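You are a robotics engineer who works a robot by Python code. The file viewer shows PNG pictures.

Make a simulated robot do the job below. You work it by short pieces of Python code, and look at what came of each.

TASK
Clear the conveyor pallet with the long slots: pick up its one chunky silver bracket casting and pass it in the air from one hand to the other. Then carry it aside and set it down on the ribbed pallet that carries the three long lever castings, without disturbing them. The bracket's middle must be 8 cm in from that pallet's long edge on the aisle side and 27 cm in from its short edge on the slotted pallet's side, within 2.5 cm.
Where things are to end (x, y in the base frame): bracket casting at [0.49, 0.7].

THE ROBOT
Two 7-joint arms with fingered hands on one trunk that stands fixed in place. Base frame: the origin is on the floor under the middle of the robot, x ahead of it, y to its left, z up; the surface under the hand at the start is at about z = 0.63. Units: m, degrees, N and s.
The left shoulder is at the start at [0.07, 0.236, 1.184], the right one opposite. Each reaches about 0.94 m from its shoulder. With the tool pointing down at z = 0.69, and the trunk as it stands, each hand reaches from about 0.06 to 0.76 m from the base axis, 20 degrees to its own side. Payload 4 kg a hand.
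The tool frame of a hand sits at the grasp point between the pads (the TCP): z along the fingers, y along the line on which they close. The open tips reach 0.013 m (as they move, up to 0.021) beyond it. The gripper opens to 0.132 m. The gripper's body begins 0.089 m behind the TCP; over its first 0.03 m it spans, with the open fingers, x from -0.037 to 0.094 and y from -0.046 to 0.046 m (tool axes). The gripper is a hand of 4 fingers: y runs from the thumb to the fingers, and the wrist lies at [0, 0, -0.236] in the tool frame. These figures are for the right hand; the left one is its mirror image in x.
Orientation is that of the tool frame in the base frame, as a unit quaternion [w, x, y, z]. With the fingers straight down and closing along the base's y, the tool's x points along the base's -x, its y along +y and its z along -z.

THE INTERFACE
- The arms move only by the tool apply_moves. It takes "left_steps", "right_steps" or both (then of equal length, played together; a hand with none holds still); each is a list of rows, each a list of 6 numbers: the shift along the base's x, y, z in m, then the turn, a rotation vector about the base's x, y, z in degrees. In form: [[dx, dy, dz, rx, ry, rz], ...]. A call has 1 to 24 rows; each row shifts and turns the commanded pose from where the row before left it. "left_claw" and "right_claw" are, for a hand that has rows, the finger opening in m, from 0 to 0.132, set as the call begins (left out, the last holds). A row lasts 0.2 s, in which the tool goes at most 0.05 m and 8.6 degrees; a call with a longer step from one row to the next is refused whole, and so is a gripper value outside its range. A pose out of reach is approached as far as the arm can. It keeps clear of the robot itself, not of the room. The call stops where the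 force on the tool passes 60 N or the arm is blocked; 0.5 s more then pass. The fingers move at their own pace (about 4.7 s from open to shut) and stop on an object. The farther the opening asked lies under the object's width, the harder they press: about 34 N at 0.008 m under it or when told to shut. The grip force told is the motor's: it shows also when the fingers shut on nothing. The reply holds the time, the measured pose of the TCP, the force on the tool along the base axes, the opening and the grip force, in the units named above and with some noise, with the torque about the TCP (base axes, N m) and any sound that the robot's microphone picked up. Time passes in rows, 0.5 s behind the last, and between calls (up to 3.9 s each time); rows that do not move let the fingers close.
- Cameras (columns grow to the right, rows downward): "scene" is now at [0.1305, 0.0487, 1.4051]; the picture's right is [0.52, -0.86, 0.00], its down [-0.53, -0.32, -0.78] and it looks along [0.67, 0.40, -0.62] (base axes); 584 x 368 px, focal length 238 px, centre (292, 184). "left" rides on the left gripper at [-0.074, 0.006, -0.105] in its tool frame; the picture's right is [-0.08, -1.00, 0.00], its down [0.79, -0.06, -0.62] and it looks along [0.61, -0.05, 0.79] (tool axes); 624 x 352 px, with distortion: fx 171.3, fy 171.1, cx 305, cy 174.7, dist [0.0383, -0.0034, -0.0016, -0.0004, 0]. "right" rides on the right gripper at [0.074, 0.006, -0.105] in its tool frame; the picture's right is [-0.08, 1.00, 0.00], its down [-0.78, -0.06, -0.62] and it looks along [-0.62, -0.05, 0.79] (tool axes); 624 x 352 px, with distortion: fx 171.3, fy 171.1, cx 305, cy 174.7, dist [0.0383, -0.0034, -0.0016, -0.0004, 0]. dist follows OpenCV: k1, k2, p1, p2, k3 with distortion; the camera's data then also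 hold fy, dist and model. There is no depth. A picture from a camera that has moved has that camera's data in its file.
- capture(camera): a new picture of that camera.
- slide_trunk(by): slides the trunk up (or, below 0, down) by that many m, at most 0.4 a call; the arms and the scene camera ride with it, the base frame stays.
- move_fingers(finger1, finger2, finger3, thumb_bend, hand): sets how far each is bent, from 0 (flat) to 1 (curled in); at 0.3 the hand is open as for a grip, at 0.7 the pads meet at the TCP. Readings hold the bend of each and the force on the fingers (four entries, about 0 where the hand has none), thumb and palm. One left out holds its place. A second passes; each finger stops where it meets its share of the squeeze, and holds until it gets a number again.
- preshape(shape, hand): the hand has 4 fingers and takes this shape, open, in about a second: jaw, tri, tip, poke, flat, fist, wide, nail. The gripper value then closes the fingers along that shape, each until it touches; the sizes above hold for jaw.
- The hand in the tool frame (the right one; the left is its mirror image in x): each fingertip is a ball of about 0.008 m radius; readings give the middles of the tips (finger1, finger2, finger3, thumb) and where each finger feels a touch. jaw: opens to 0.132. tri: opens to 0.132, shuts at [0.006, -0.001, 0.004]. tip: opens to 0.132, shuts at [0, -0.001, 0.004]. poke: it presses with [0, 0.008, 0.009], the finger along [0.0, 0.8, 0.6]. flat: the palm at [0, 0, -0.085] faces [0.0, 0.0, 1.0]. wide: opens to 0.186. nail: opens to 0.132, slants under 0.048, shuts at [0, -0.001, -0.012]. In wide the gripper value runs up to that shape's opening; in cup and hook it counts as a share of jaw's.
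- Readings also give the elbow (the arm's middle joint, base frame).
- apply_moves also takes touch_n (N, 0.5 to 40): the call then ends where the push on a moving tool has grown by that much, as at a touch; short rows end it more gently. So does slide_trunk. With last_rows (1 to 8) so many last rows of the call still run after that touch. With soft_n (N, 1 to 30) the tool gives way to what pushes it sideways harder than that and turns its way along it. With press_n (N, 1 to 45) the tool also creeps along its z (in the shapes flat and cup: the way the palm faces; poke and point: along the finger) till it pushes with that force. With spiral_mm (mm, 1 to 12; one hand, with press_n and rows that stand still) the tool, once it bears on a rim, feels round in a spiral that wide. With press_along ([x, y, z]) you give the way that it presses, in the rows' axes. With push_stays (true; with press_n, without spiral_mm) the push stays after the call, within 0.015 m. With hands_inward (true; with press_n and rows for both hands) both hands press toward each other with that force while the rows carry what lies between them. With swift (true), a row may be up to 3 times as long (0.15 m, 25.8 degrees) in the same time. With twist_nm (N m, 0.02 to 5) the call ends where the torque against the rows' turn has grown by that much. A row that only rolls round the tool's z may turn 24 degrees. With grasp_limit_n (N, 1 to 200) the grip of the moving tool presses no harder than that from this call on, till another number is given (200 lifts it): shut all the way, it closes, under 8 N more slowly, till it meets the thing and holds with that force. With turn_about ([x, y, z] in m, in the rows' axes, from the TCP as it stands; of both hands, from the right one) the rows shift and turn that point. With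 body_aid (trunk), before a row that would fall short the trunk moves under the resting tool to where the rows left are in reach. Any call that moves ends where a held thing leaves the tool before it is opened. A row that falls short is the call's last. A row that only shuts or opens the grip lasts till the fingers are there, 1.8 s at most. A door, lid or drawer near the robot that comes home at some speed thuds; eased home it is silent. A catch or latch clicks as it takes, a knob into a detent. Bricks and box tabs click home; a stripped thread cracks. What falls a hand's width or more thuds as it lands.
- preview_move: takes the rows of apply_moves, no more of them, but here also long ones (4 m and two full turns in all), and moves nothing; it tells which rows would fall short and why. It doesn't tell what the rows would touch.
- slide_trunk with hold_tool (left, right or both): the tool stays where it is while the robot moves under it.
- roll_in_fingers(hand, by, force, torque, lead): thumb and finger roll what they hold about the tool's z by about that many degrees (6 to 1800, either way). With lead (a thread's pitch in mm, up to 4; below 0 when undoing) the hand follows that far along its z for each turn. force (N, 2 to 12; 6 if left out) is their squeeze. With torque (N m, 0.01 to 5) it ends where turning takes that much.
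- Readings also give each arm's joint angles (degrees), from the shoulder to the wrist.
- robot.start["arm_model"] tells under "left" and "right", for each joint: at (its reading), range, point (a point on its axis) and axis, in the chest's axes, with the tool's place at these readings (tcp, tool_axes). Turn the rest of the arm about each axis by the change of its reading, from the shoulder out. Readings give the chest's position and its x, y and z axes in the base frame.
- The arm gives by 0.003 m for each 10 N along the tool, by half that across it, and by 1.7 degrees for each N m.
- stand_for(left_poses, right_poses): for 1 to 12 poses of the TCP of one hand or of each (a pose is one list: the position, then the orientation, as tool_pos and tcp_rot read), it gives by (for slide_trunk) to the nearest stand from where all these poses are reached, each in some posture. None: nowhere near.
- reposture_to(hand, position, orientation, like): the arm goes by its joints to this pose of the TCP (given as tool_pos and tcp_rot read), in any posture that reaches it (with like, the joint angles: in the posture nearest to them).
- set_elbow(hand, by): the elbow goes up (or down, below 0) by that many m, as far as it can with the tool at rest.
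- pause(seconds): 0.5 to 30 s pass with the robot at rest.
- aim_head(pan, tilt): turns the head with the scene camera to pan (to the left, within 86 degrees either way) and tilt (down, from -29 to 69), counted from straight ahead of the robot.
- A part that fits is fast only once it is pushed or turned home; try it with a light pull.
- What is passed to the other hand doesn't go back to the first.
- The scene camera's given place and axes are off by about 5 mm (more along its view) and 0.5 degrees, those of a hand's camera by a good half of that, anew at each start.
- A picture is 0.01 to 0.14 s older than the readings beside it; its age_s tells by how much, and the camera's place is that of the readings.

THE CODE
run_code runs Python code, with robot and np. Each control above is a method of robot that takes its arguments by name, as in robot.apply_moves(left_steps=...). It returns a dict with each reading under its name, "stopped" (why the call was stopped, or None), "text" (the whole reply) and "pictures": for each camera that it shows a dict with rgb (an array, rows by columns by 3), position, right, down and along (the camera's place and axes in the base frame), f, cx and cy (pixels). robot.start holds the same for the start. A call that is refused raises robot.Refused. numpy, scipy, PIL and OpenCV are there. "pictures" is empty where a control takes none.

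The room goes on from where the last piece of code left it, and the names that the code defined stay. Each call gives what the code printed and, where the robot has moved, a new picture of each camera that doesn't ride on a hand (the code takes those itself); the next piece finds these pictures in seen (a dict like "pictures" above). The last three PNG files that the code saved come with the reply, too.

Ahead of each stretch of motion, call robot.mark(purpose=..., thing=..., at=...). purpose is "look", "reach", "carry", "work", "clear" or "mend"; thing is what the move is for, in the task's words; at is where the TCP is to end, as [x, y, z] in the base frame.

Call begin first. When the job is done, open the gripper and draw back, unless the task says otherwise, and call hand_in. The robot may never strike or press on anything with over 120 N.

Request:
begin()

```text
The code runs in /workdir/runs/start0.
time: 0.0
left_tool_pos: [0.3833, 0.4817, 0.977]
left_tcp_rot: [-0.002, 0.0, 1.0, 0.0]
left_contact_force: [0.2, -0.8, 0.9]
left_moment: [0.02, 0.03, -0.02]
left_gripper_width: 0.132
left_finger_force: 0.2
left_shape: jaw
left_bend: [0.3, 0.3, 0.3, 0.3]
left_finger forces: [0.0, 0.0, 0.0, 0.0, 0.1, 0.1]
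left_fingertips: [[-0.0239, 0.0736, 0.0055], [-0.0008, 0.0749, 0.0052], [0.0229, 0.074, 0.0046], [0.0002, -0.0756, 0.0038]]
left_joint angles: [-0.5, 114.8, 1.0, 117.9, -78.1, 21.8, -149.4]
left_elbow: [0.1035, 0.5513, 1.3294]
right_tool_pos: [0.5593, 0.0313, 1.0724]
right_tcp_rot: [-0.001, 0.0, 1.0, -0.002]
right_contact_force: [0.3, -0.5, -0.3]
right_moment: [0.0, 0.0, 0.01]
right_gripper_width: 0.1322
right_finger_force: 0.0
right_shape: jaw
right_bend: [0.3, 0.3, 0.3, 0.3]
right_finger forces: [0.1, 0.0, 0.0, 0.0, 0.1, 0.0]
right_fingertips: [[0.0221, 0.074, 0.005], [0.0004, 0.074, 0.0047], [-0.0231, 0.0739, 0.0049], [-0.0005, -0.0751, 0.0026]]
right_joint angles: [125.0, -2.6, -110.6, 68.7, -83.6, 40.3, 67.1]
right_elbow: [0.3603, -0.1888, 1.3729]
trunk travel left (down, up): [-0.663, 0.277]
chest position: [0.0035, 0.0031, 1.1827]
chest axes: [[1.0, -0.0002, -0.003], [0.0002, 1.0, -0.0021], [0.003, 0.0021, 1.0]]
head pan, tilt: [31.0, 38.2]
at 0 s; pictures: scene
```

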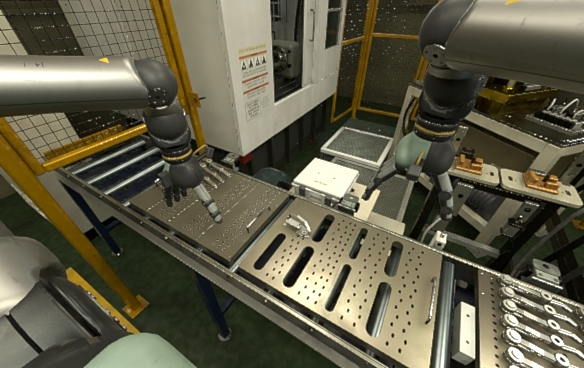

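```python
from PIL import Image
import cv2, json
print(robot.start.keys())
def save(p,name,s=2):
    im=Image.fromarray(p['rgb']); im=im.resize((im.width*s,im.height*s),Image.LANCZOS); im.save(name)
P={}
for c in ['scene','left','right']:
    r=robot.capture(camera=c)
    p=r['pictures'][c]; P[c]=p
    print(c,{k:v for k,v in p.items() if k!='rgb'})
    save(p,c+'.png',3 if c=='scene' else 2)
print(robot.start['arm_model'])
```

```text
dict_keys(['stopped', 'text', 'time', 'left_tool_pos', 'left_tcp_rot', 'left_contact_force', 'left_moment', 'left_gripper_width', 'left_finger_force', 'left_shape', 'left_bend', 'left_finger forces', 'left_fingertips', 'left_joint angles', 'left_elbow', 'right_tool_pos', 'right_tcp_rot', 'right_contact_force', 'right_moment', 'right_gripper_width', 'right_finger_force', 'right_shape', 'right_bend', 'right_finger forces', 'right_fingertips', 'right_joint angles', 'right_elbow', 'trunk travel left (down, up)', 'chest position', 'chest axes', 'head pan, tilt', 'pictures', 'arm_model'])
scene {'position': array([0.1305, 0.0487, 1.4051]), 'right': array([ 5.150e-01, -8.572e-01,  2.000e-04]), 'down': array([-0.5325, -0.3201, -0.7836]), 'along': array([ 0.6718,  0.4034, -0.6213]), 'f': 237.7, 'cx': 292.0, 'cy': 184.0, 'age_s': 0.049}
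left {'position': array([0.4549, 0.4878, 1.0832]), 'right': array([ 0.0773, -0.997 ,  0.0026]), 'down': array([-0.7846, -0.0593,  0.6172]), 'along': array([-0.6152, -0.0496, -0.7869]), 'f': 171.3, 'cx': 305.0, 'cy': 174.7, 'fy': 171.1, 'dist': array([ 0.0383, -0.0034, -0.0016, -0.0004,  0.    ]), 'model': 'radial', 'age_s': 0.034}
right {'position': array([0.4849, 0.0367, 1.1761]), 'right': array([ 0.077 ,  0.9971, -0.0025]), 'down': array([ 0.7854, -0.0591,  0.6162]), 'along': array([ 0.6143, -0.0495, -0.7875]), 'f': 171.3, 'cx': 305.0, 'cy': 174.7, 'fy': 171.1, 'dist': array([ 0.0383, -0.0034, -0.0016, -0.0004,  0.    ]), 'model': 'radial', 'age_s': 0.046}
{'left': {'at': [-0.49, 114.78, 1.02, 117.91, -78.15, 21.84, -149.43], 'range': [[-66.0, 170.0], [-23.0, 147.0], [-147.0, 147.0], [2.0, 144.0], [-84.0, 84.0], [-115.0, 115.0], [-172.0, 172.0]], 'point': [[0.0664, 0.1598, 0.0008], [0.0664, 0.233, 0.001], [0.0666, 0.3276, 0.0448], [0.0986, 0.5479, 0.1475], [0.3606, 0.4521, 0.1068], [0.3758, 0.4775, 0.0341], [0.3761, 0.4777, -0.0209]], 'axis': [[0.0, -1.0, -0.0021], [1.0, 0.0, -0.0056], [-0.0023, -0.907, -0.421], [0.0128, 0.421, -0.907], [-0.4701, -0.7981, -0.377], [-0.8611, 0.5085, -0.0027], [-0.0051, -0.0033, 1.0]], 'slides': [False, False, False, False, False, False, False], 'tcp': [0.377, 0.4783, -0.2022], 'tool_axes': [[-1.0, -0.0002, -0.0051], [-0.0003, 1.0, 0.0033], [0.0051, 0.0033, -1.0]]}, 'right': {'at': [125.02, -2.63, -110.6, 68.68, -83.64, 40.28, 67.12], 'range': [[-66.0, 170.0], [-23.0, 147.0], [-147.0, 147.0], [2.0, 144.0], [-84.0, 84.0], [-115.0, 115.0], [-172.0, 172.0]], 'point': [[0.0664, -0.1647, 0.0001], [0.0664, -0.238, 0.0], [0.1515, -0.2333, 0.06], [0.3552, -0.1931, 0.1903], [0.5041, 0.0463, 0.1883], [0.5512, 0.0267, 0.1286], [0.5515, 0.0268, 0.0736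]], 'axis': [[0.0, -1.0, -0.0021], [0.5764, 0.0017, -0.8172], [0.8163, 0.0446, 0.5759], [-0.5527, 0.35, 0.7563], [0.6994, -0.2987, 0.6493], [0.3891, 0.9212, 0.0046], [0.0051, 0.0028, -1.0]], 'slides': [False, False, False, False, False, False, False], 'tcp': [0.5524, 0.0274, -0.1077], 'tool_axes': [[-1.0, 0.0004, -0.0051], [0.0004, 1.0, 0.0028], [0.0051, 0.0028, -1.0]]}}
at 0 s; pictures: scene.png, left.png, right.png
```

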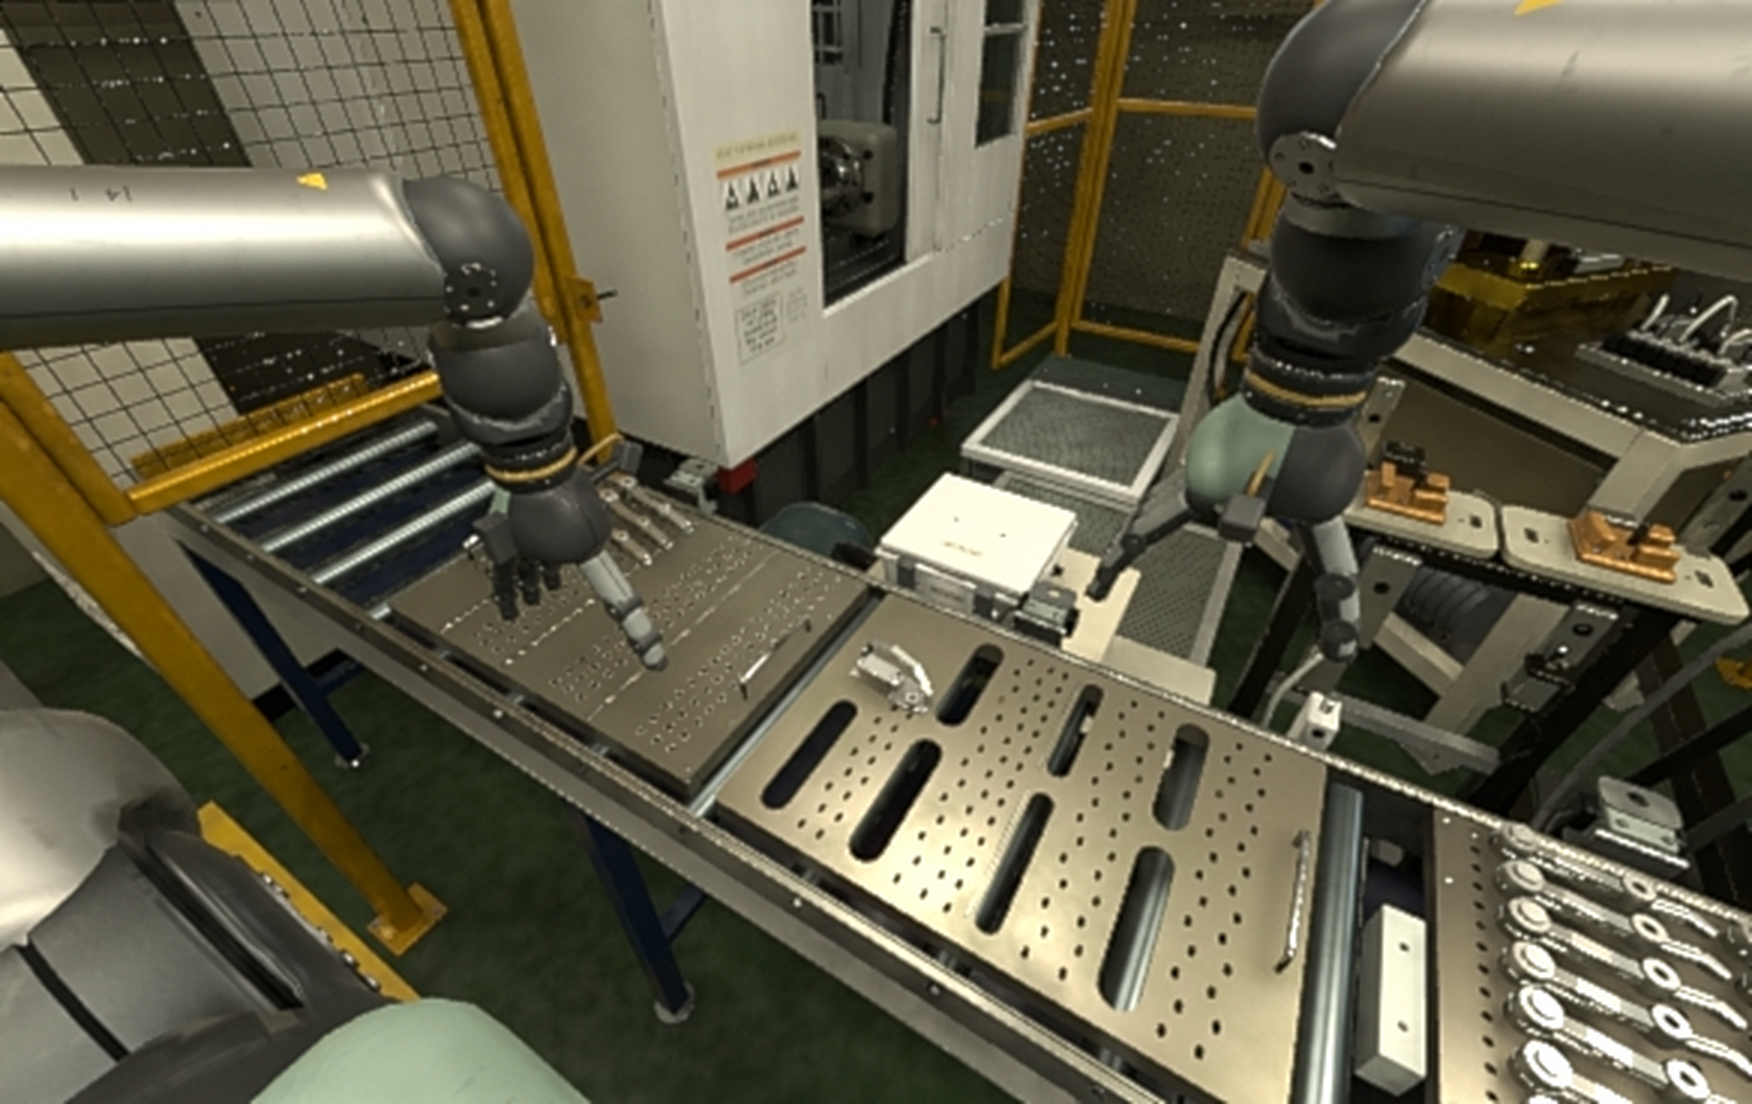

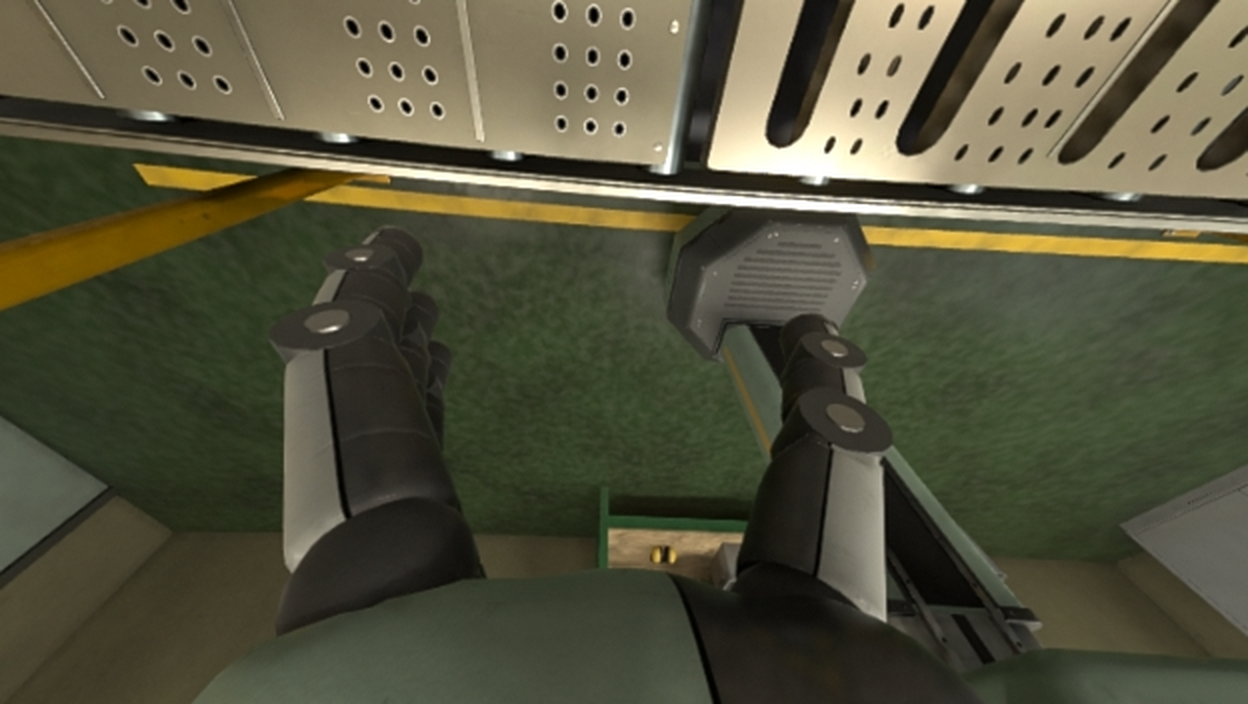

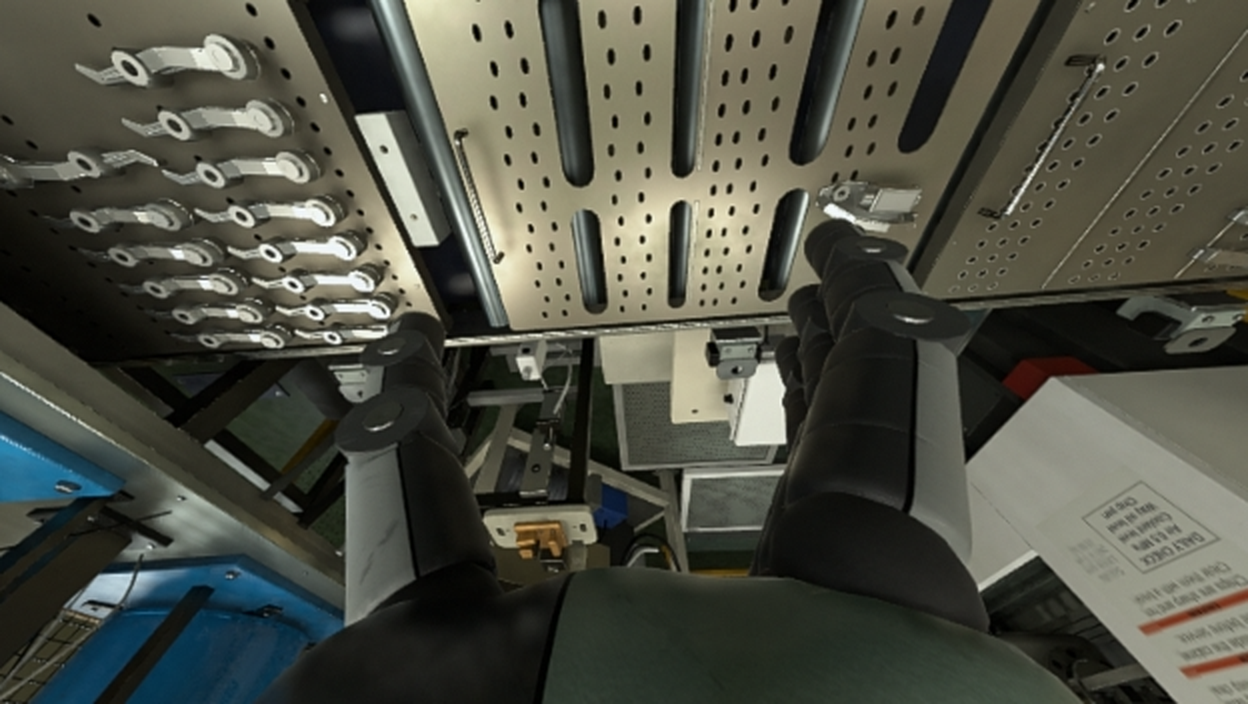

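```python
def ray(p,u,v):
    if 'dist' in p:
        K=np.array([[p['f'],0,p['cx']],[0,p['fy'],p['cy']],[0,0,1]])
        x,y=cv2.undistortPoints(np.array([[[u,v]]],float),K,np.array(p['dist']))[0,0]
    else:
        x=(u-p['cx'])/p['f']; y=(v-p['cy'])/p['f']
    d=x*np.array(p['right'])+y*np.array(p['down'])+np.array(p['along'])
    return np.array(p['position']),d/np.linalg.norm(d)
def onz(p,u,v,z):
    o,d=ray(p,u,v); return o+d*(z-o[2])/d[2]
def proj(p,X):
    X=np.atleast_2d(X)-np.array(p['position'])
    c=np.stack([X@np.array(p['right']),X@np.array(p['down']),X@np.array(p['along'])],1)
    if 'dist' in p:
        K=np.array([[p['f'],0,p['cx']],[0,p['fy'],p['cy']],[0,0,1]])
        return cv2.projectPoints(c,np.zeros(3),np.zeros(3),K,np.array(p['dist']))[0][:,0]
    return np.stack([p['cx']+p['f']*c[:,0]/c[:,2],p['cy']+p['f']*c[:,1]/c[:,2]],1)
def tri(*obs):
    A=np.zeros((3,3));b=np.zeros(3);R=[]
    for p,u,v in obs:
        o,d=ray(p,u,v);M=np.eye(3)-np.outer(d,d);A+=M;b+=M@o;R.append((o,M))
    X=np.linalg.solve(A,b)
    return X,[round(float(np.linalg.norm(M@(X-o))),4) for o,M in R]
def crop(p,u0,v0,u1,v1,name,s=10,grid=10):
    im=Image.fromarray(p['rgb'][v0:v1,u0:u1]).resize(((u1-u0)*s,(v1-v0)*s),Image.BICUBIC)
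    a=np.array(im)
    if grid:
        for u in range((u0//grid+1)*grid,u1,grid):
            x=int((u-u0+.5)*s); cv2.line(a,(x,0),(x,8),(255,0,0),1); cv2.putText(a,str(u),(x-12,22),0,.4,(255,0,0),1)
        for v in range((v0//grid+1)*grid,v1,grid):
            y=int((v-v0+.5)*s); cv2.line(a,(0,y),(8,y),(255,0,0),1); cv2.putText(a,str(v),(10,y+4),0,.4,(255,0,0),1)
    Image.fromarray(a).save(name)
def avg(c,n=6):
    ps=[robot.capture(camera=c)['pictures'][c] for i in range(n)]
    p=dict(ps[-1]); p['rgb']=np.mean([q['rgb'] for q in ps],0).round().astype(np.uint8)
    for k in ['position','right','down','along']: p[k]=np.mean([q[k] for q in ps],0)
    return p
P={c:avg(c) for c in ['scene','left','right']}
crop(P['scene'],270,200,330,250,'a.png',16)
crop(P['right'],395,75,475,130,'b.png',14)
crop(P['scene'],120,140,300,280,'c.png',7)
print(tri((P['scene'],297,226),(P['right'],434,102)))
```

```text
(array([0.62540813, 0.32293739, 0.76108121]), [0.0047, 0.0047])
at 0 s; pictures: a.png, b.png, c.png
```

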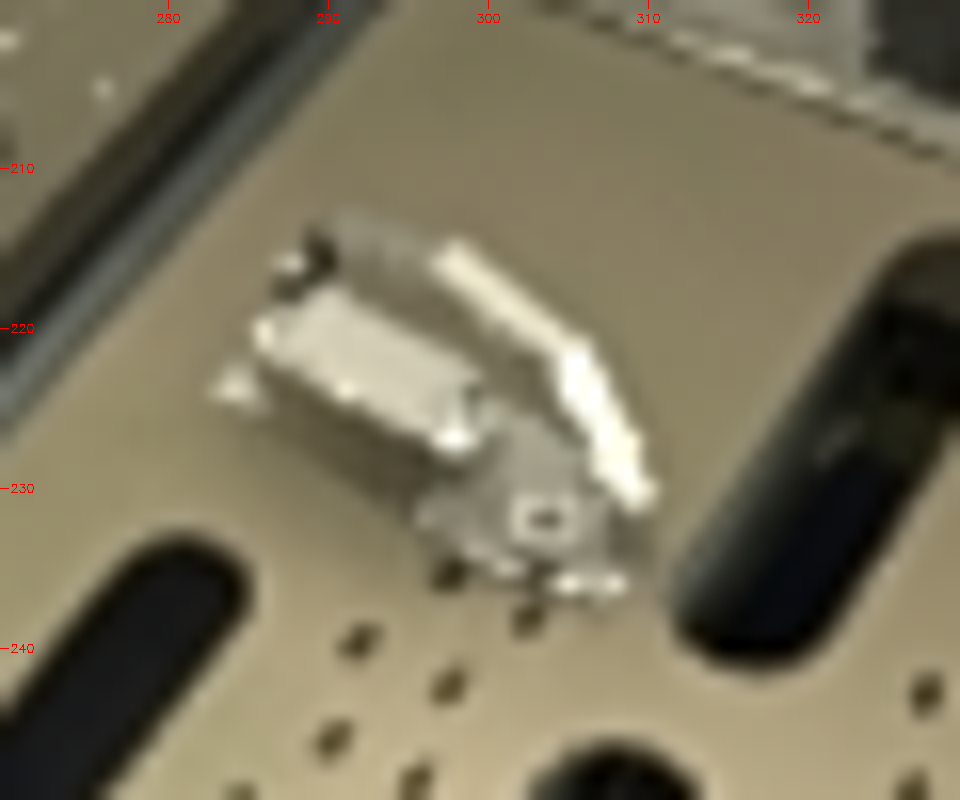

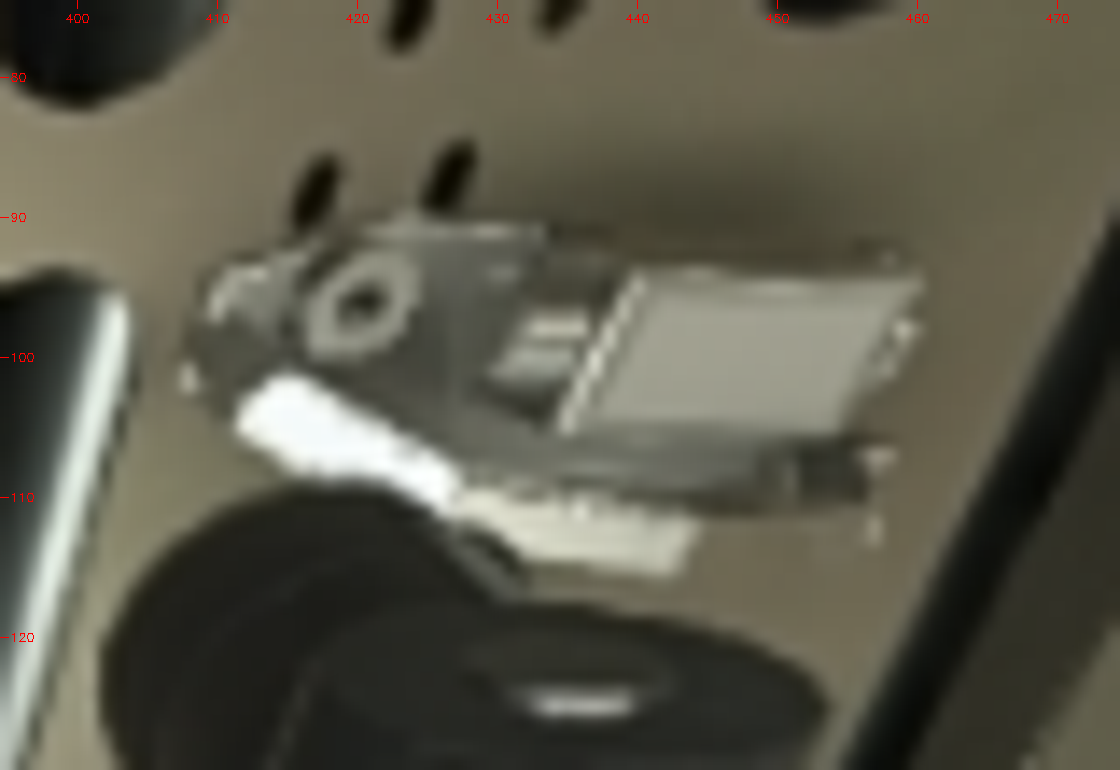

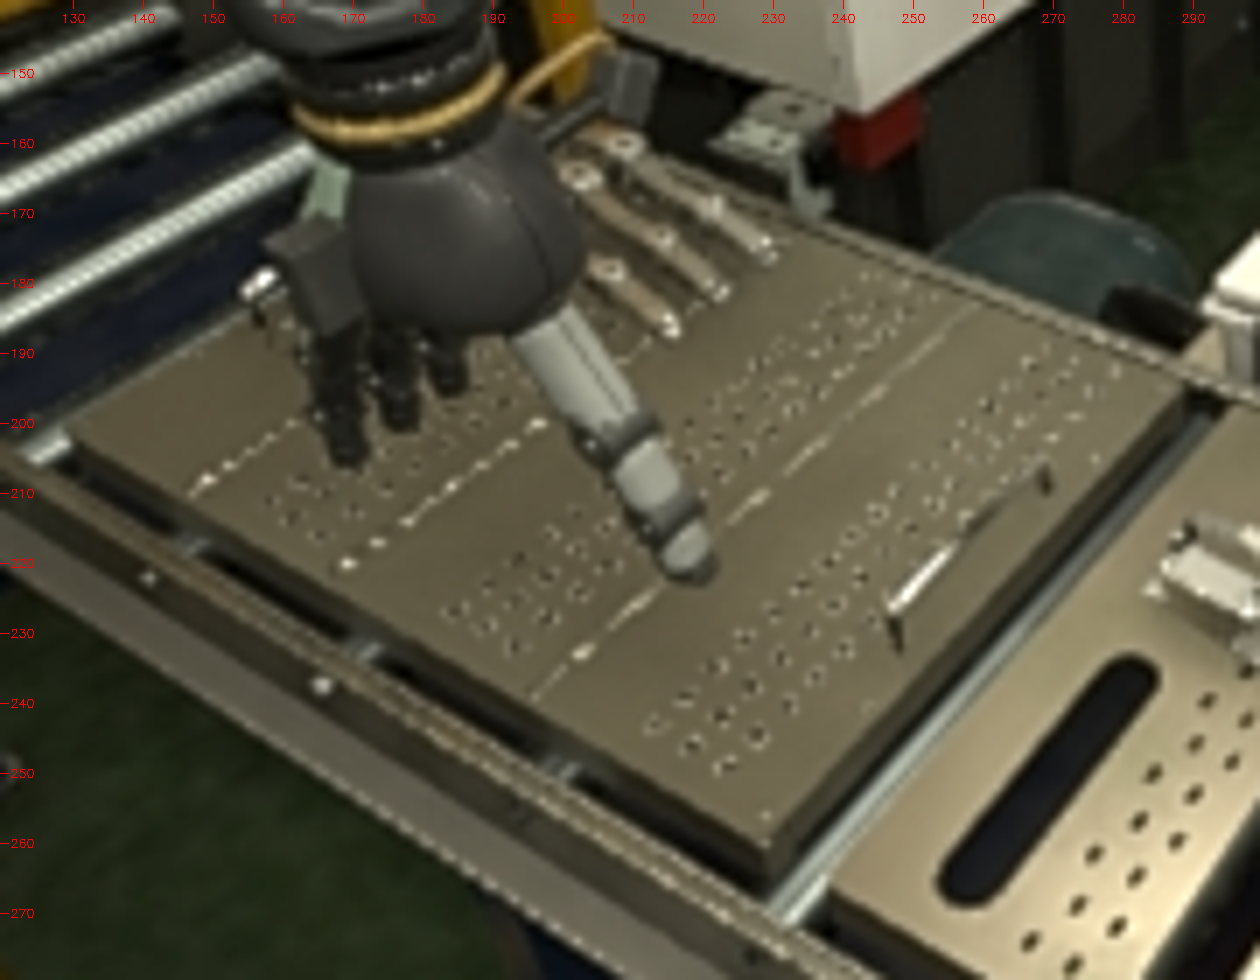

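```python
S,L,Rr=P['scene'],P['left'],P['right']
print('ribbed corner',tri((S,229,261),(L,333,82)))
print('slot corner',tri((S,238.5,266.5),(L,354,83)))
print('hole',tri((S,303.5,231.8),(Rr,420.5,96)))
print('pallet hole a',tri((S,297.6,235.4),(Rr,426.6,87.2)))
print('pallet hole b',tri((S,302.4,238.2),(Rr,417,88.2)))
print('block corner near-right',tri((S,297.5,227.3),(Rr,440,94)))
print('block corner far-right',tri((S,300,223),(Rr,435,105)))
print('block corner near-left',tri((S,285.5,221),(Rr,460,94.5)))
print('block corner far-left',tri((S,290,217.5),(Rr,454,105)))
print('wall top',tri((S,297.5,215.5),(Rr,443.5,113.5)))
print('wall mid',tri((S,305,221.5),(Rr,427,110)))
print('wall end',tri((S,309.5,230.5),(Rr,413,103)))
crop(L,220,0,440,110,'a.png',6)
crop(Rr,380,0,624,180,'b.png',5)
```

```text
ribbed corner (array([0.4000159 , 0.43686042, 0.75843965]), [0.0018, 0.0018])
slot corner (array([0.40109141, 0.40045416, 0.75619992]), [0.0013, 0.0013])
hole (array([0.60783032, 0.28600199, 0.7683402 ]), [0.0062, 0.0062])
pallet hole a (array([0.59489124, 0.30165601, 0.75326913]), [0.006, 0.006])
pallet hole b (array([0.59536545, 0.28290618, 0.7503827 ]), [0.0057, 0.0057])
block corner near-right (array([0.59999262, 0.30742499, 0.79014559]), [0.0032, 0.0032])
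block corner far-right (array([0.62371976, 0.31053435, 0.78563591]), [0.0044, 0.0044])
block corner near-left (array([0.61079971, 0.36134222, 0.77694533]), [0.0061, 0.0061])
block corner far-left (array([0.62994126, 0.35466734, 0.78168036]), [0.0056, 0.0056])
wall top (array([0.64174251, 0.33084442, 0.7941938 ]), [0.0056, 0.0056])
wall mid (array([0.63096858, 0.29424953, 0.79348349]), [0.006, 0.006])
wall end (array([0.61834849, 0.26927202, 0.77590719]), [0.0052, 0.0052])
at 0 s; pictures: a.png, b.png
```

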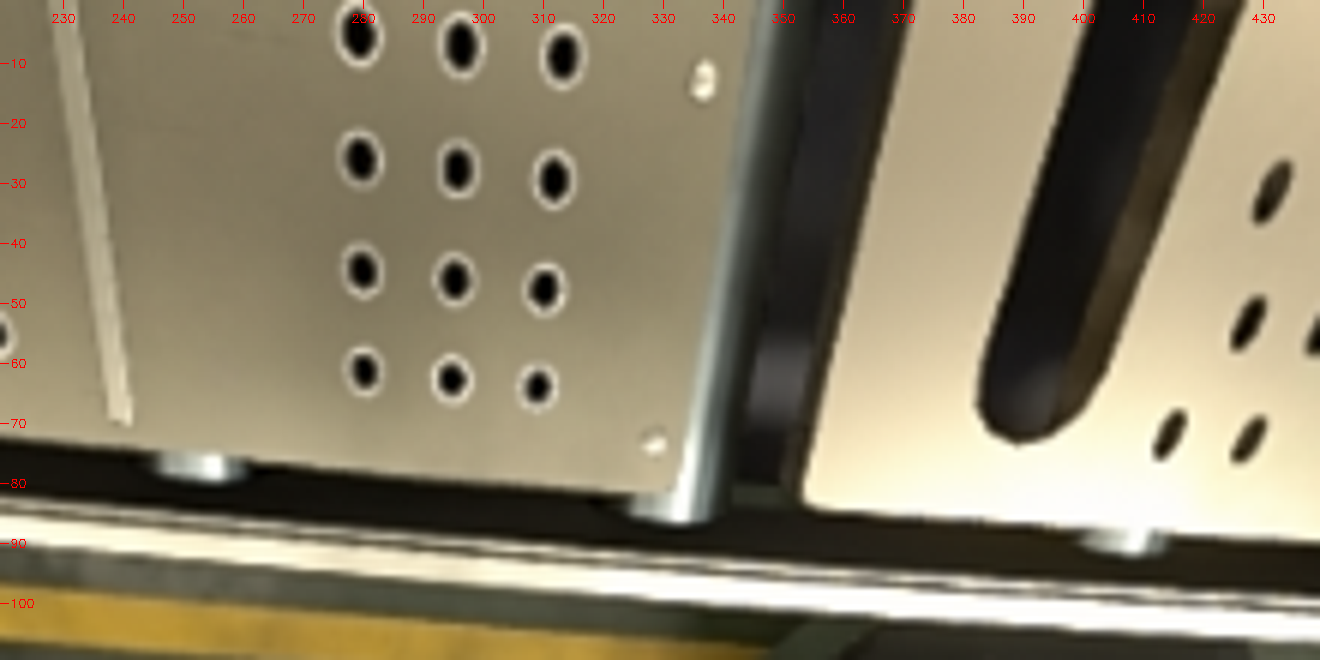

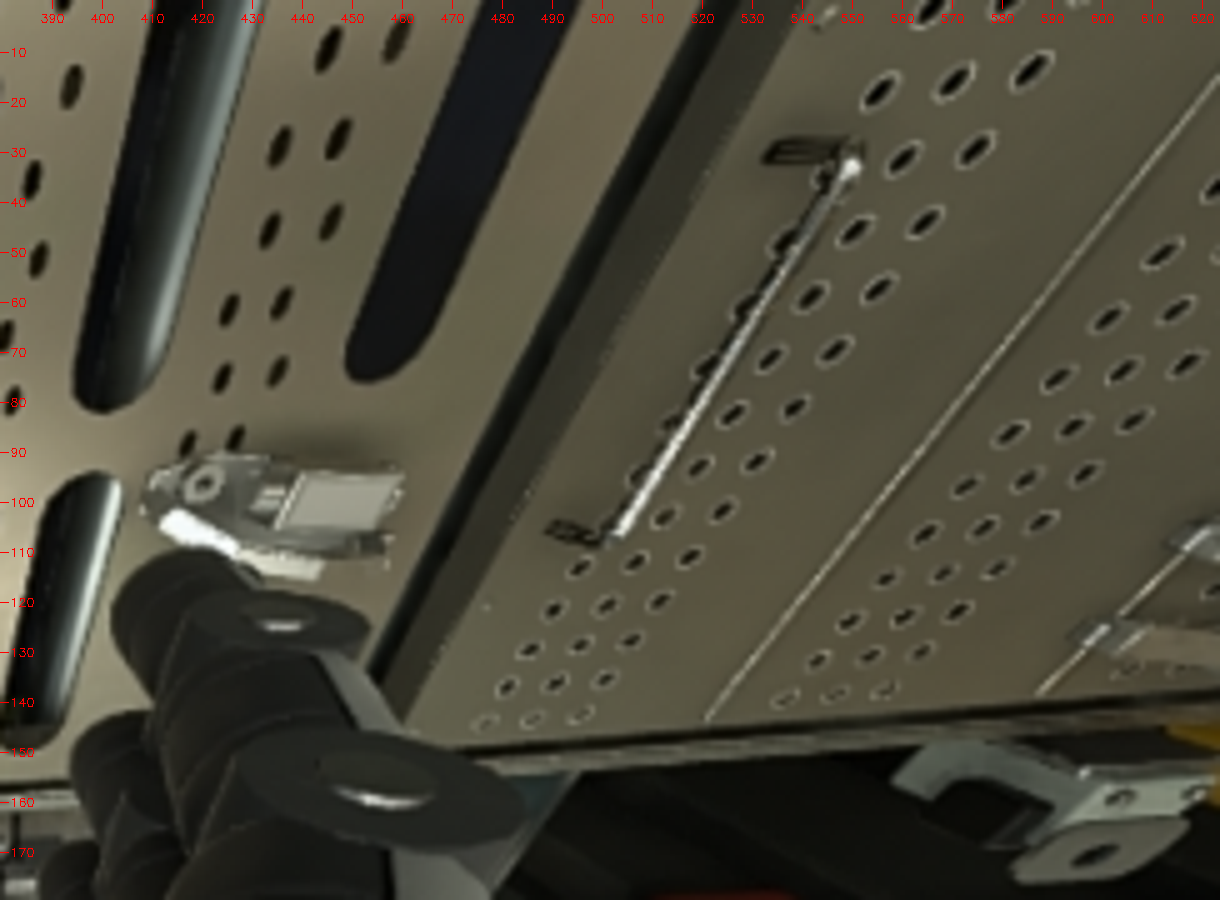

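```python
from scipy.spatial.transform import Rotation as Rot
from scipy.optimize import least_squares
AM=robot.start['arm_model']
def fk(hand,q,full=False):
    m=AM[hand]; T=np.eye(4); pts=[]
    for i in range(7):
        a=np.array(m['axis'][i]);a=a/np.linalg.norm(a);p=np.array(m['point'][i])
        pts.append(T[:3,:3]@p+T[:3,3])
        R=Rot.from_rotvec(a*np.radians(q[i]-m['at'][i])).as_matrix()
        M=np.eye(4);M[:3,:3]=R;M[:3,3]=p-R@p;T=T@M
    pos=T[:3,:3]@np.array(m['tcp'])+T[:3,3]; R=T[:3,:3]@np.array(m['tool_axes']).T
    return (pos,R,np.array(pts)) if full else (pos,R)
CH=np.array(robot.start['chest position'])
def ik(hand,pos,R,dz=0,q0=None,w=2e-4):
    m=AM[hand]; lo,hi=np.array(m['range']).T
    q0=np.clip(np.array(m['at'] if q0 is None else q0,float),lo+.5,hi-.5)
    def f(q):
        p,Rq=fk(hand,q)
        return np.r_[(p+CH+[0,0,dz]-pos)*10,Rot.from_matrix(Rq@R.T).as_rotvec()*2,w*(q-q0)]
    s=least_squares(f,q0,bounds=(lo,hi)); r=f(s.x)
    return s.x.round(0),round(np.linalg.norm(r[:3])/10,4),round(np.degrees(np.linalg.norm(r[3:6])/2),1)
def quat(R):
    x,y,z,w=Rot.from_matrix(R).as_quat(); return [w,x,y,z]
def mat(q): return Rot.from_quat([q[1],q[2],q[3],q[0]]).as_matrix()
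R0=np.diag([-1.,1,-1])
def E(ax,d): return Rot.from_euler(ax,d,degrees=True).as_matrix()
g=np.array([0.62,0.315,0.78])
for yaw in (-90,90):
  for tilt,lean in ((25,0),(35,0),(45,0),(25,-10),(35,-10),(20,-15)):
    R=E('y',lean)@E('x',tilt)@E('z',yaw)@R0
    r=robot.stand_for(right_poses=[list(g)+quat(R)])
    print(yaw,tilt,lean,R[:,2].round(2),r.get('text') if isinstance(r,dict) else r)
    for dz in (0,-.1,-.2,-.3): print('    ',dz,ik('right',g,R,dz))
```

```text
-90 25 0 [ 0.    0.42 -0.91] by: None
     0 (array([  83.,  -23., -119.,   36.,  -35.,   23.,  167.]), np.float64(0.0284), np.float64(9.3))
     -0.1 (array([  95.,  -23., -116.,   40.,  -40.,   30.,  172.]), np.float64(0.0209), np.float64(7.6))
     -0.2 (array([ 104.,  -23., -112.,   39.,  -46.,   36.,  172.]), np.float64(0.0192), np.float64(7.3))
     -0.3 (array([ 113.,  -23., -109.,   37.,  -51.,   43.,  172.]), np.float64(0.0223), np.float64(8.7))
-90 35 0 [ 0.    0.57 -0.82] by: None
     0 (array([  81.,  -23., -124.,   33.,  -24.,   30.,  172.]), np.float64(0.0164), np.float64(4.8))
     -0.1 (array([  92.,  -23., -117.,   35.,  -34.,   35.,  172.]), np.float64(0.0077), np.float64(2.6))
     -0.2 (array([ 101.,  -23., -112.,   35.,  -41.,   40.,  172.]), np.float64(0.0058), np.float64(2.1))
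     -0.3 (array([ 110.,  -23., -108.,   33.,  -47.,   46.,  172.]), np.float64(0.009), np.float64(3.4))
-90 45 0 [ 0.    0.71 -0.71] by: -0.2
     0 (array([  77.,  -23., -125.,   26.,  -16.,   36.,  172.]), np.float64(0.0061), np.float64(1.6))
     -0.1 (array([ 84., -23., -99.,  25., -44.,  31., 150.]), np.float64(0.0001), np.float64(0.0))
     -0.2 (array([ 92., -23., -85.,  24., -58.,  27., 145.]), np.float64(0.0), np.float64(0.0))
     -0.3 (array([104., -23., -95.,  26., -55.,  41., 159.]), np.float64(0.0), np.float64(0.0))
-90 25 -10 [ 0.16  0.42 -0.89] by: None
     0 (array([  77.,  -23., -100.,   34.,  -45.,    2.,  146.]), np.float64(0.0184), np.float64(6.1))
     -0.1 (array([  92.,  -23., -107.,   41.,  -47.,   15.,  162.]), np.float64(0.0125), np.float64(4.5))
     -0.2 (array([ 106.,  -23., -112.,   45.,  -46.,   26.,  172.]), np.float64(0.0111), np.float64(4.2))
     -0.3 (array([ 116.,  -23., -108.,   42.,  -50.,   34.,  172.]), np.float64(0.0137), np.float64(5.4))
-90 35 -10 [ 0.14  0.57 -0.81] by: -0.2
     0 (array([  79.,  -23., -115.,   34.,  -32.,   17.,  158.]), np.float64(0.0064), np.float64(1.9))
     -0.1 (array([ 87., -23., -98.,  33., -49.,  14., 149.]), np.float64(0.0001), np.float64(0.0))
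     -0.2 (array([ 96., -23., -89.,  33., -59.,  15., 149.]), np.float64(0.0), np.float64(0.0))
     -0.3 (array([ 113.,  -23., -108.,   38.,  -47.,   38.,  170.]), np.float64(0.0001), np.float64(0.0))
-90 20 -15 [ 0.24  0.34 -0.91] by: None
     0 (array([ 63., -23., -64.,  35., -49., -35., 113.]), np.float64(0.0185), np.float64(6.5))
     -0.1 (array([ 87., -23., -92.,  41., -57.,  -5., 149.]), np.float64(0.0149), np.float64(5.7))
     -0.2 (array([ 104.,  -23., -104.,   46.,  -55.,   14.,  166.]), np.float64(0.0146), np.float64(5.7))
     -0.3 (array([ 117.,  -23., -108.,   46.,  -53.,   27.,  172.]), np.float64(0.017), np.float64(6.8))
90 25 0 [ 0.    0.42 -0.91] by: None
     0 (array([  83.,  -23., -119.,   36.,  -34.,   23.,  -13.]), np.float64(0.0284), np.float64(9.3))
     -0.1 (array([  96.,  -23., -121.,   41.,  -35.,   32.,   -3.]), np.float64(0.021), np.float64(7.5))
     -0.2 (array([ 109.,  -23., -125.,   44.,  -29.,   43.,    9.]), np.float64(0.0184), np.float64(6.8))
     -0.3 (array([ 120.,  -23., -129.,   44.,  -19.,   53.,   22.]), np.float64(0.0195), np.float64(7.2))
90 35 0 [ 0.    0.57 -0.82] by: None
     0 (array([  82.,  -23., -125.,   33.,  -23.,   30.,   -6.]), np.float64(0.0165), np.float64(4.8))
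     -0.1 (array([  94.,  -23., -125.,   38.,  -24.,   37.,    2.]), np.float64(0.0074), np.float64(2.4))
     -0.2 (array([ 106.,  -23., -127.,   40.,  -20.,   46.,   13.]), np.float64(0.004), np.float64(1.4))
     -0.3 (array([ 116.,  -23., -130.,   39.,  -12.,   55.,   24.]), np.float64(0.0047), np.float64(1.6))
90 45 0 [ 0.    0.71 -0.71] by: -0.2
     0 (array([  78.,  -23., -130.,   27.,  -10.,   36.,   -2.]), np.float64(0.006), np.float64(1.5))
     -0.1 (array([  91.,  -19., -124.,   39.,  -16.,   37.,    2.]), np.float64(0.0), np.float64(0.0))
     -0.2 (array([ 102.,  -16., -118.,   46.,  -21.,   39.,    5.]), np.float64(0.0), np.float64(0.0))
     -0.3 (array([ 111.,  -17., -115.,   43.,  -24.,   46.,    9.]), np.float64(0.0), np.float64(0.0))
90 25 -10 [ 0.16  0.42 -0.89] by: None
     0 (array([  77.,  -23., -101.,   35.,  -45.,    2.,  -33.]), np.float64(0.0185), np.float64(6.1))
     -0.1 (array([  93.,  -23., -108.,   41.,  -47.,   15.,  -18.]), np.float64(0.0125), np.float64(4.6))
     -0.2 (array([ 107.,  -23., -114.,   46.,  -43.,   28.,   -5.]), np.float64(0.0111), np.float64(4.2))
     -0.3 (array([ 121.,  -23., -121.,   47.,  -34.,   42.,    8.]), np.float64(0.0129), np.float64(4.9))
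90 35 -10 [ 0.14  0.57 -0.81] by: -0.2
     0 (array([  80.,  -23., -116.,   34.,  -31.,   18.,  -21.]), np.float64(0.0065), np.float64(1.9))
     -0.1 (array([  97.,  -23., -127.,   45.,  -23.,   27.,    2.]), np.float64(0.0), np.float64(0.0))
     -0.2 (array([ 109.,  -21., -123.,   49.,  -25.,   33.,    6.]), np.float64(0.0), np.float64(0.0))
     -0.3 (array([ 118.,  -22., -121.,   45.,  -28.,   42.,    8.]), np.float64(0.0), np.float64(0.0))
90 20 -15 [ 0.24  0.34 -0.91] by: None
     0 (array([ 63., -23., -64.,  35., -49., -35., -66.]), np.float64(0.0185), np.float64(6.5))
     -0.1 (array([ 87., -23., -92.,  41., -57.,  -5., -30.]), np.float64(0.015), np.float64(5.7))
     -0.2 (array([ 105.,  -23., -104.,   46.,  -54.,   14.,  -14.]), np.float64(0.0147), np.float64(5.7))
     -0.3 (array([ 120.,  -23., -114.,   49.,  -45.,   32.,   -1.]), np.float64(0.017), np.float64(6.7))
at 0 s; pictures: scene
```

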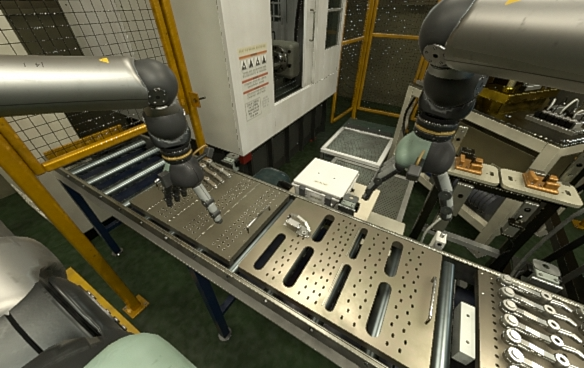

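```python
def top(p,z,x0,x1,y0,y1,res,name=None,grid=0.05):
    xs=np.arange(x1,x0,-res);ys=np.arange(y1,y0,-res)
    X,Y=np.meshgrid(xs,ys,indexing='ij');W=np.stack([X.ravel(),Y.ravel(),np.full(X.size,z)],1)
    uv=proj(p,W).reshape(*X.shape,2).astype(np.float32)
    D=W-p['position']; ok=((D@p['along'])/np.linalg.norm(D,axis=1)>0.35).reshape(X.shape)
    a=cv2.remap(p['rgb'],uv[...,0],uv[...,1],cv2.INTER_CUBIC); a[~ok]=0
    if grid:
        for x in np.arange(np.ceil(x0/grid)*grid,x1,grid):
            r=int((x1-x)/res);cv2.line(a,(0,r),(10,r),(255,0,0),1);cv2.putText(a,'%.2f'%x,(12,r+4),0,.4,(255,0,0),1)
            for y in np.arange(np.ceil(y0/grid)*grid,y1,grid): cv2.circle(a,(int((y1-y)/res),r),1,(255,0,0),-1)
        for y in np.arange(np.ceil(y0/grid)*grid,y1,grid):
            c=int((y1-y)/res);cv2.line(a,(c,0),(c,10),(255,0,0),1);cv2.putText(a,'%.2f'%y,(c-14,24),0,.4,(255,0,0),1)
    if name: Image.fromarray(a).save(name)
    return a
for c in P: top(P[c],0.755,0.35,0.85,-0.15,0.95,0.0008,c+'_top.png')
```

```text
at 0 s; pictures: scene_top.png, left_top.png, right_top.png
```

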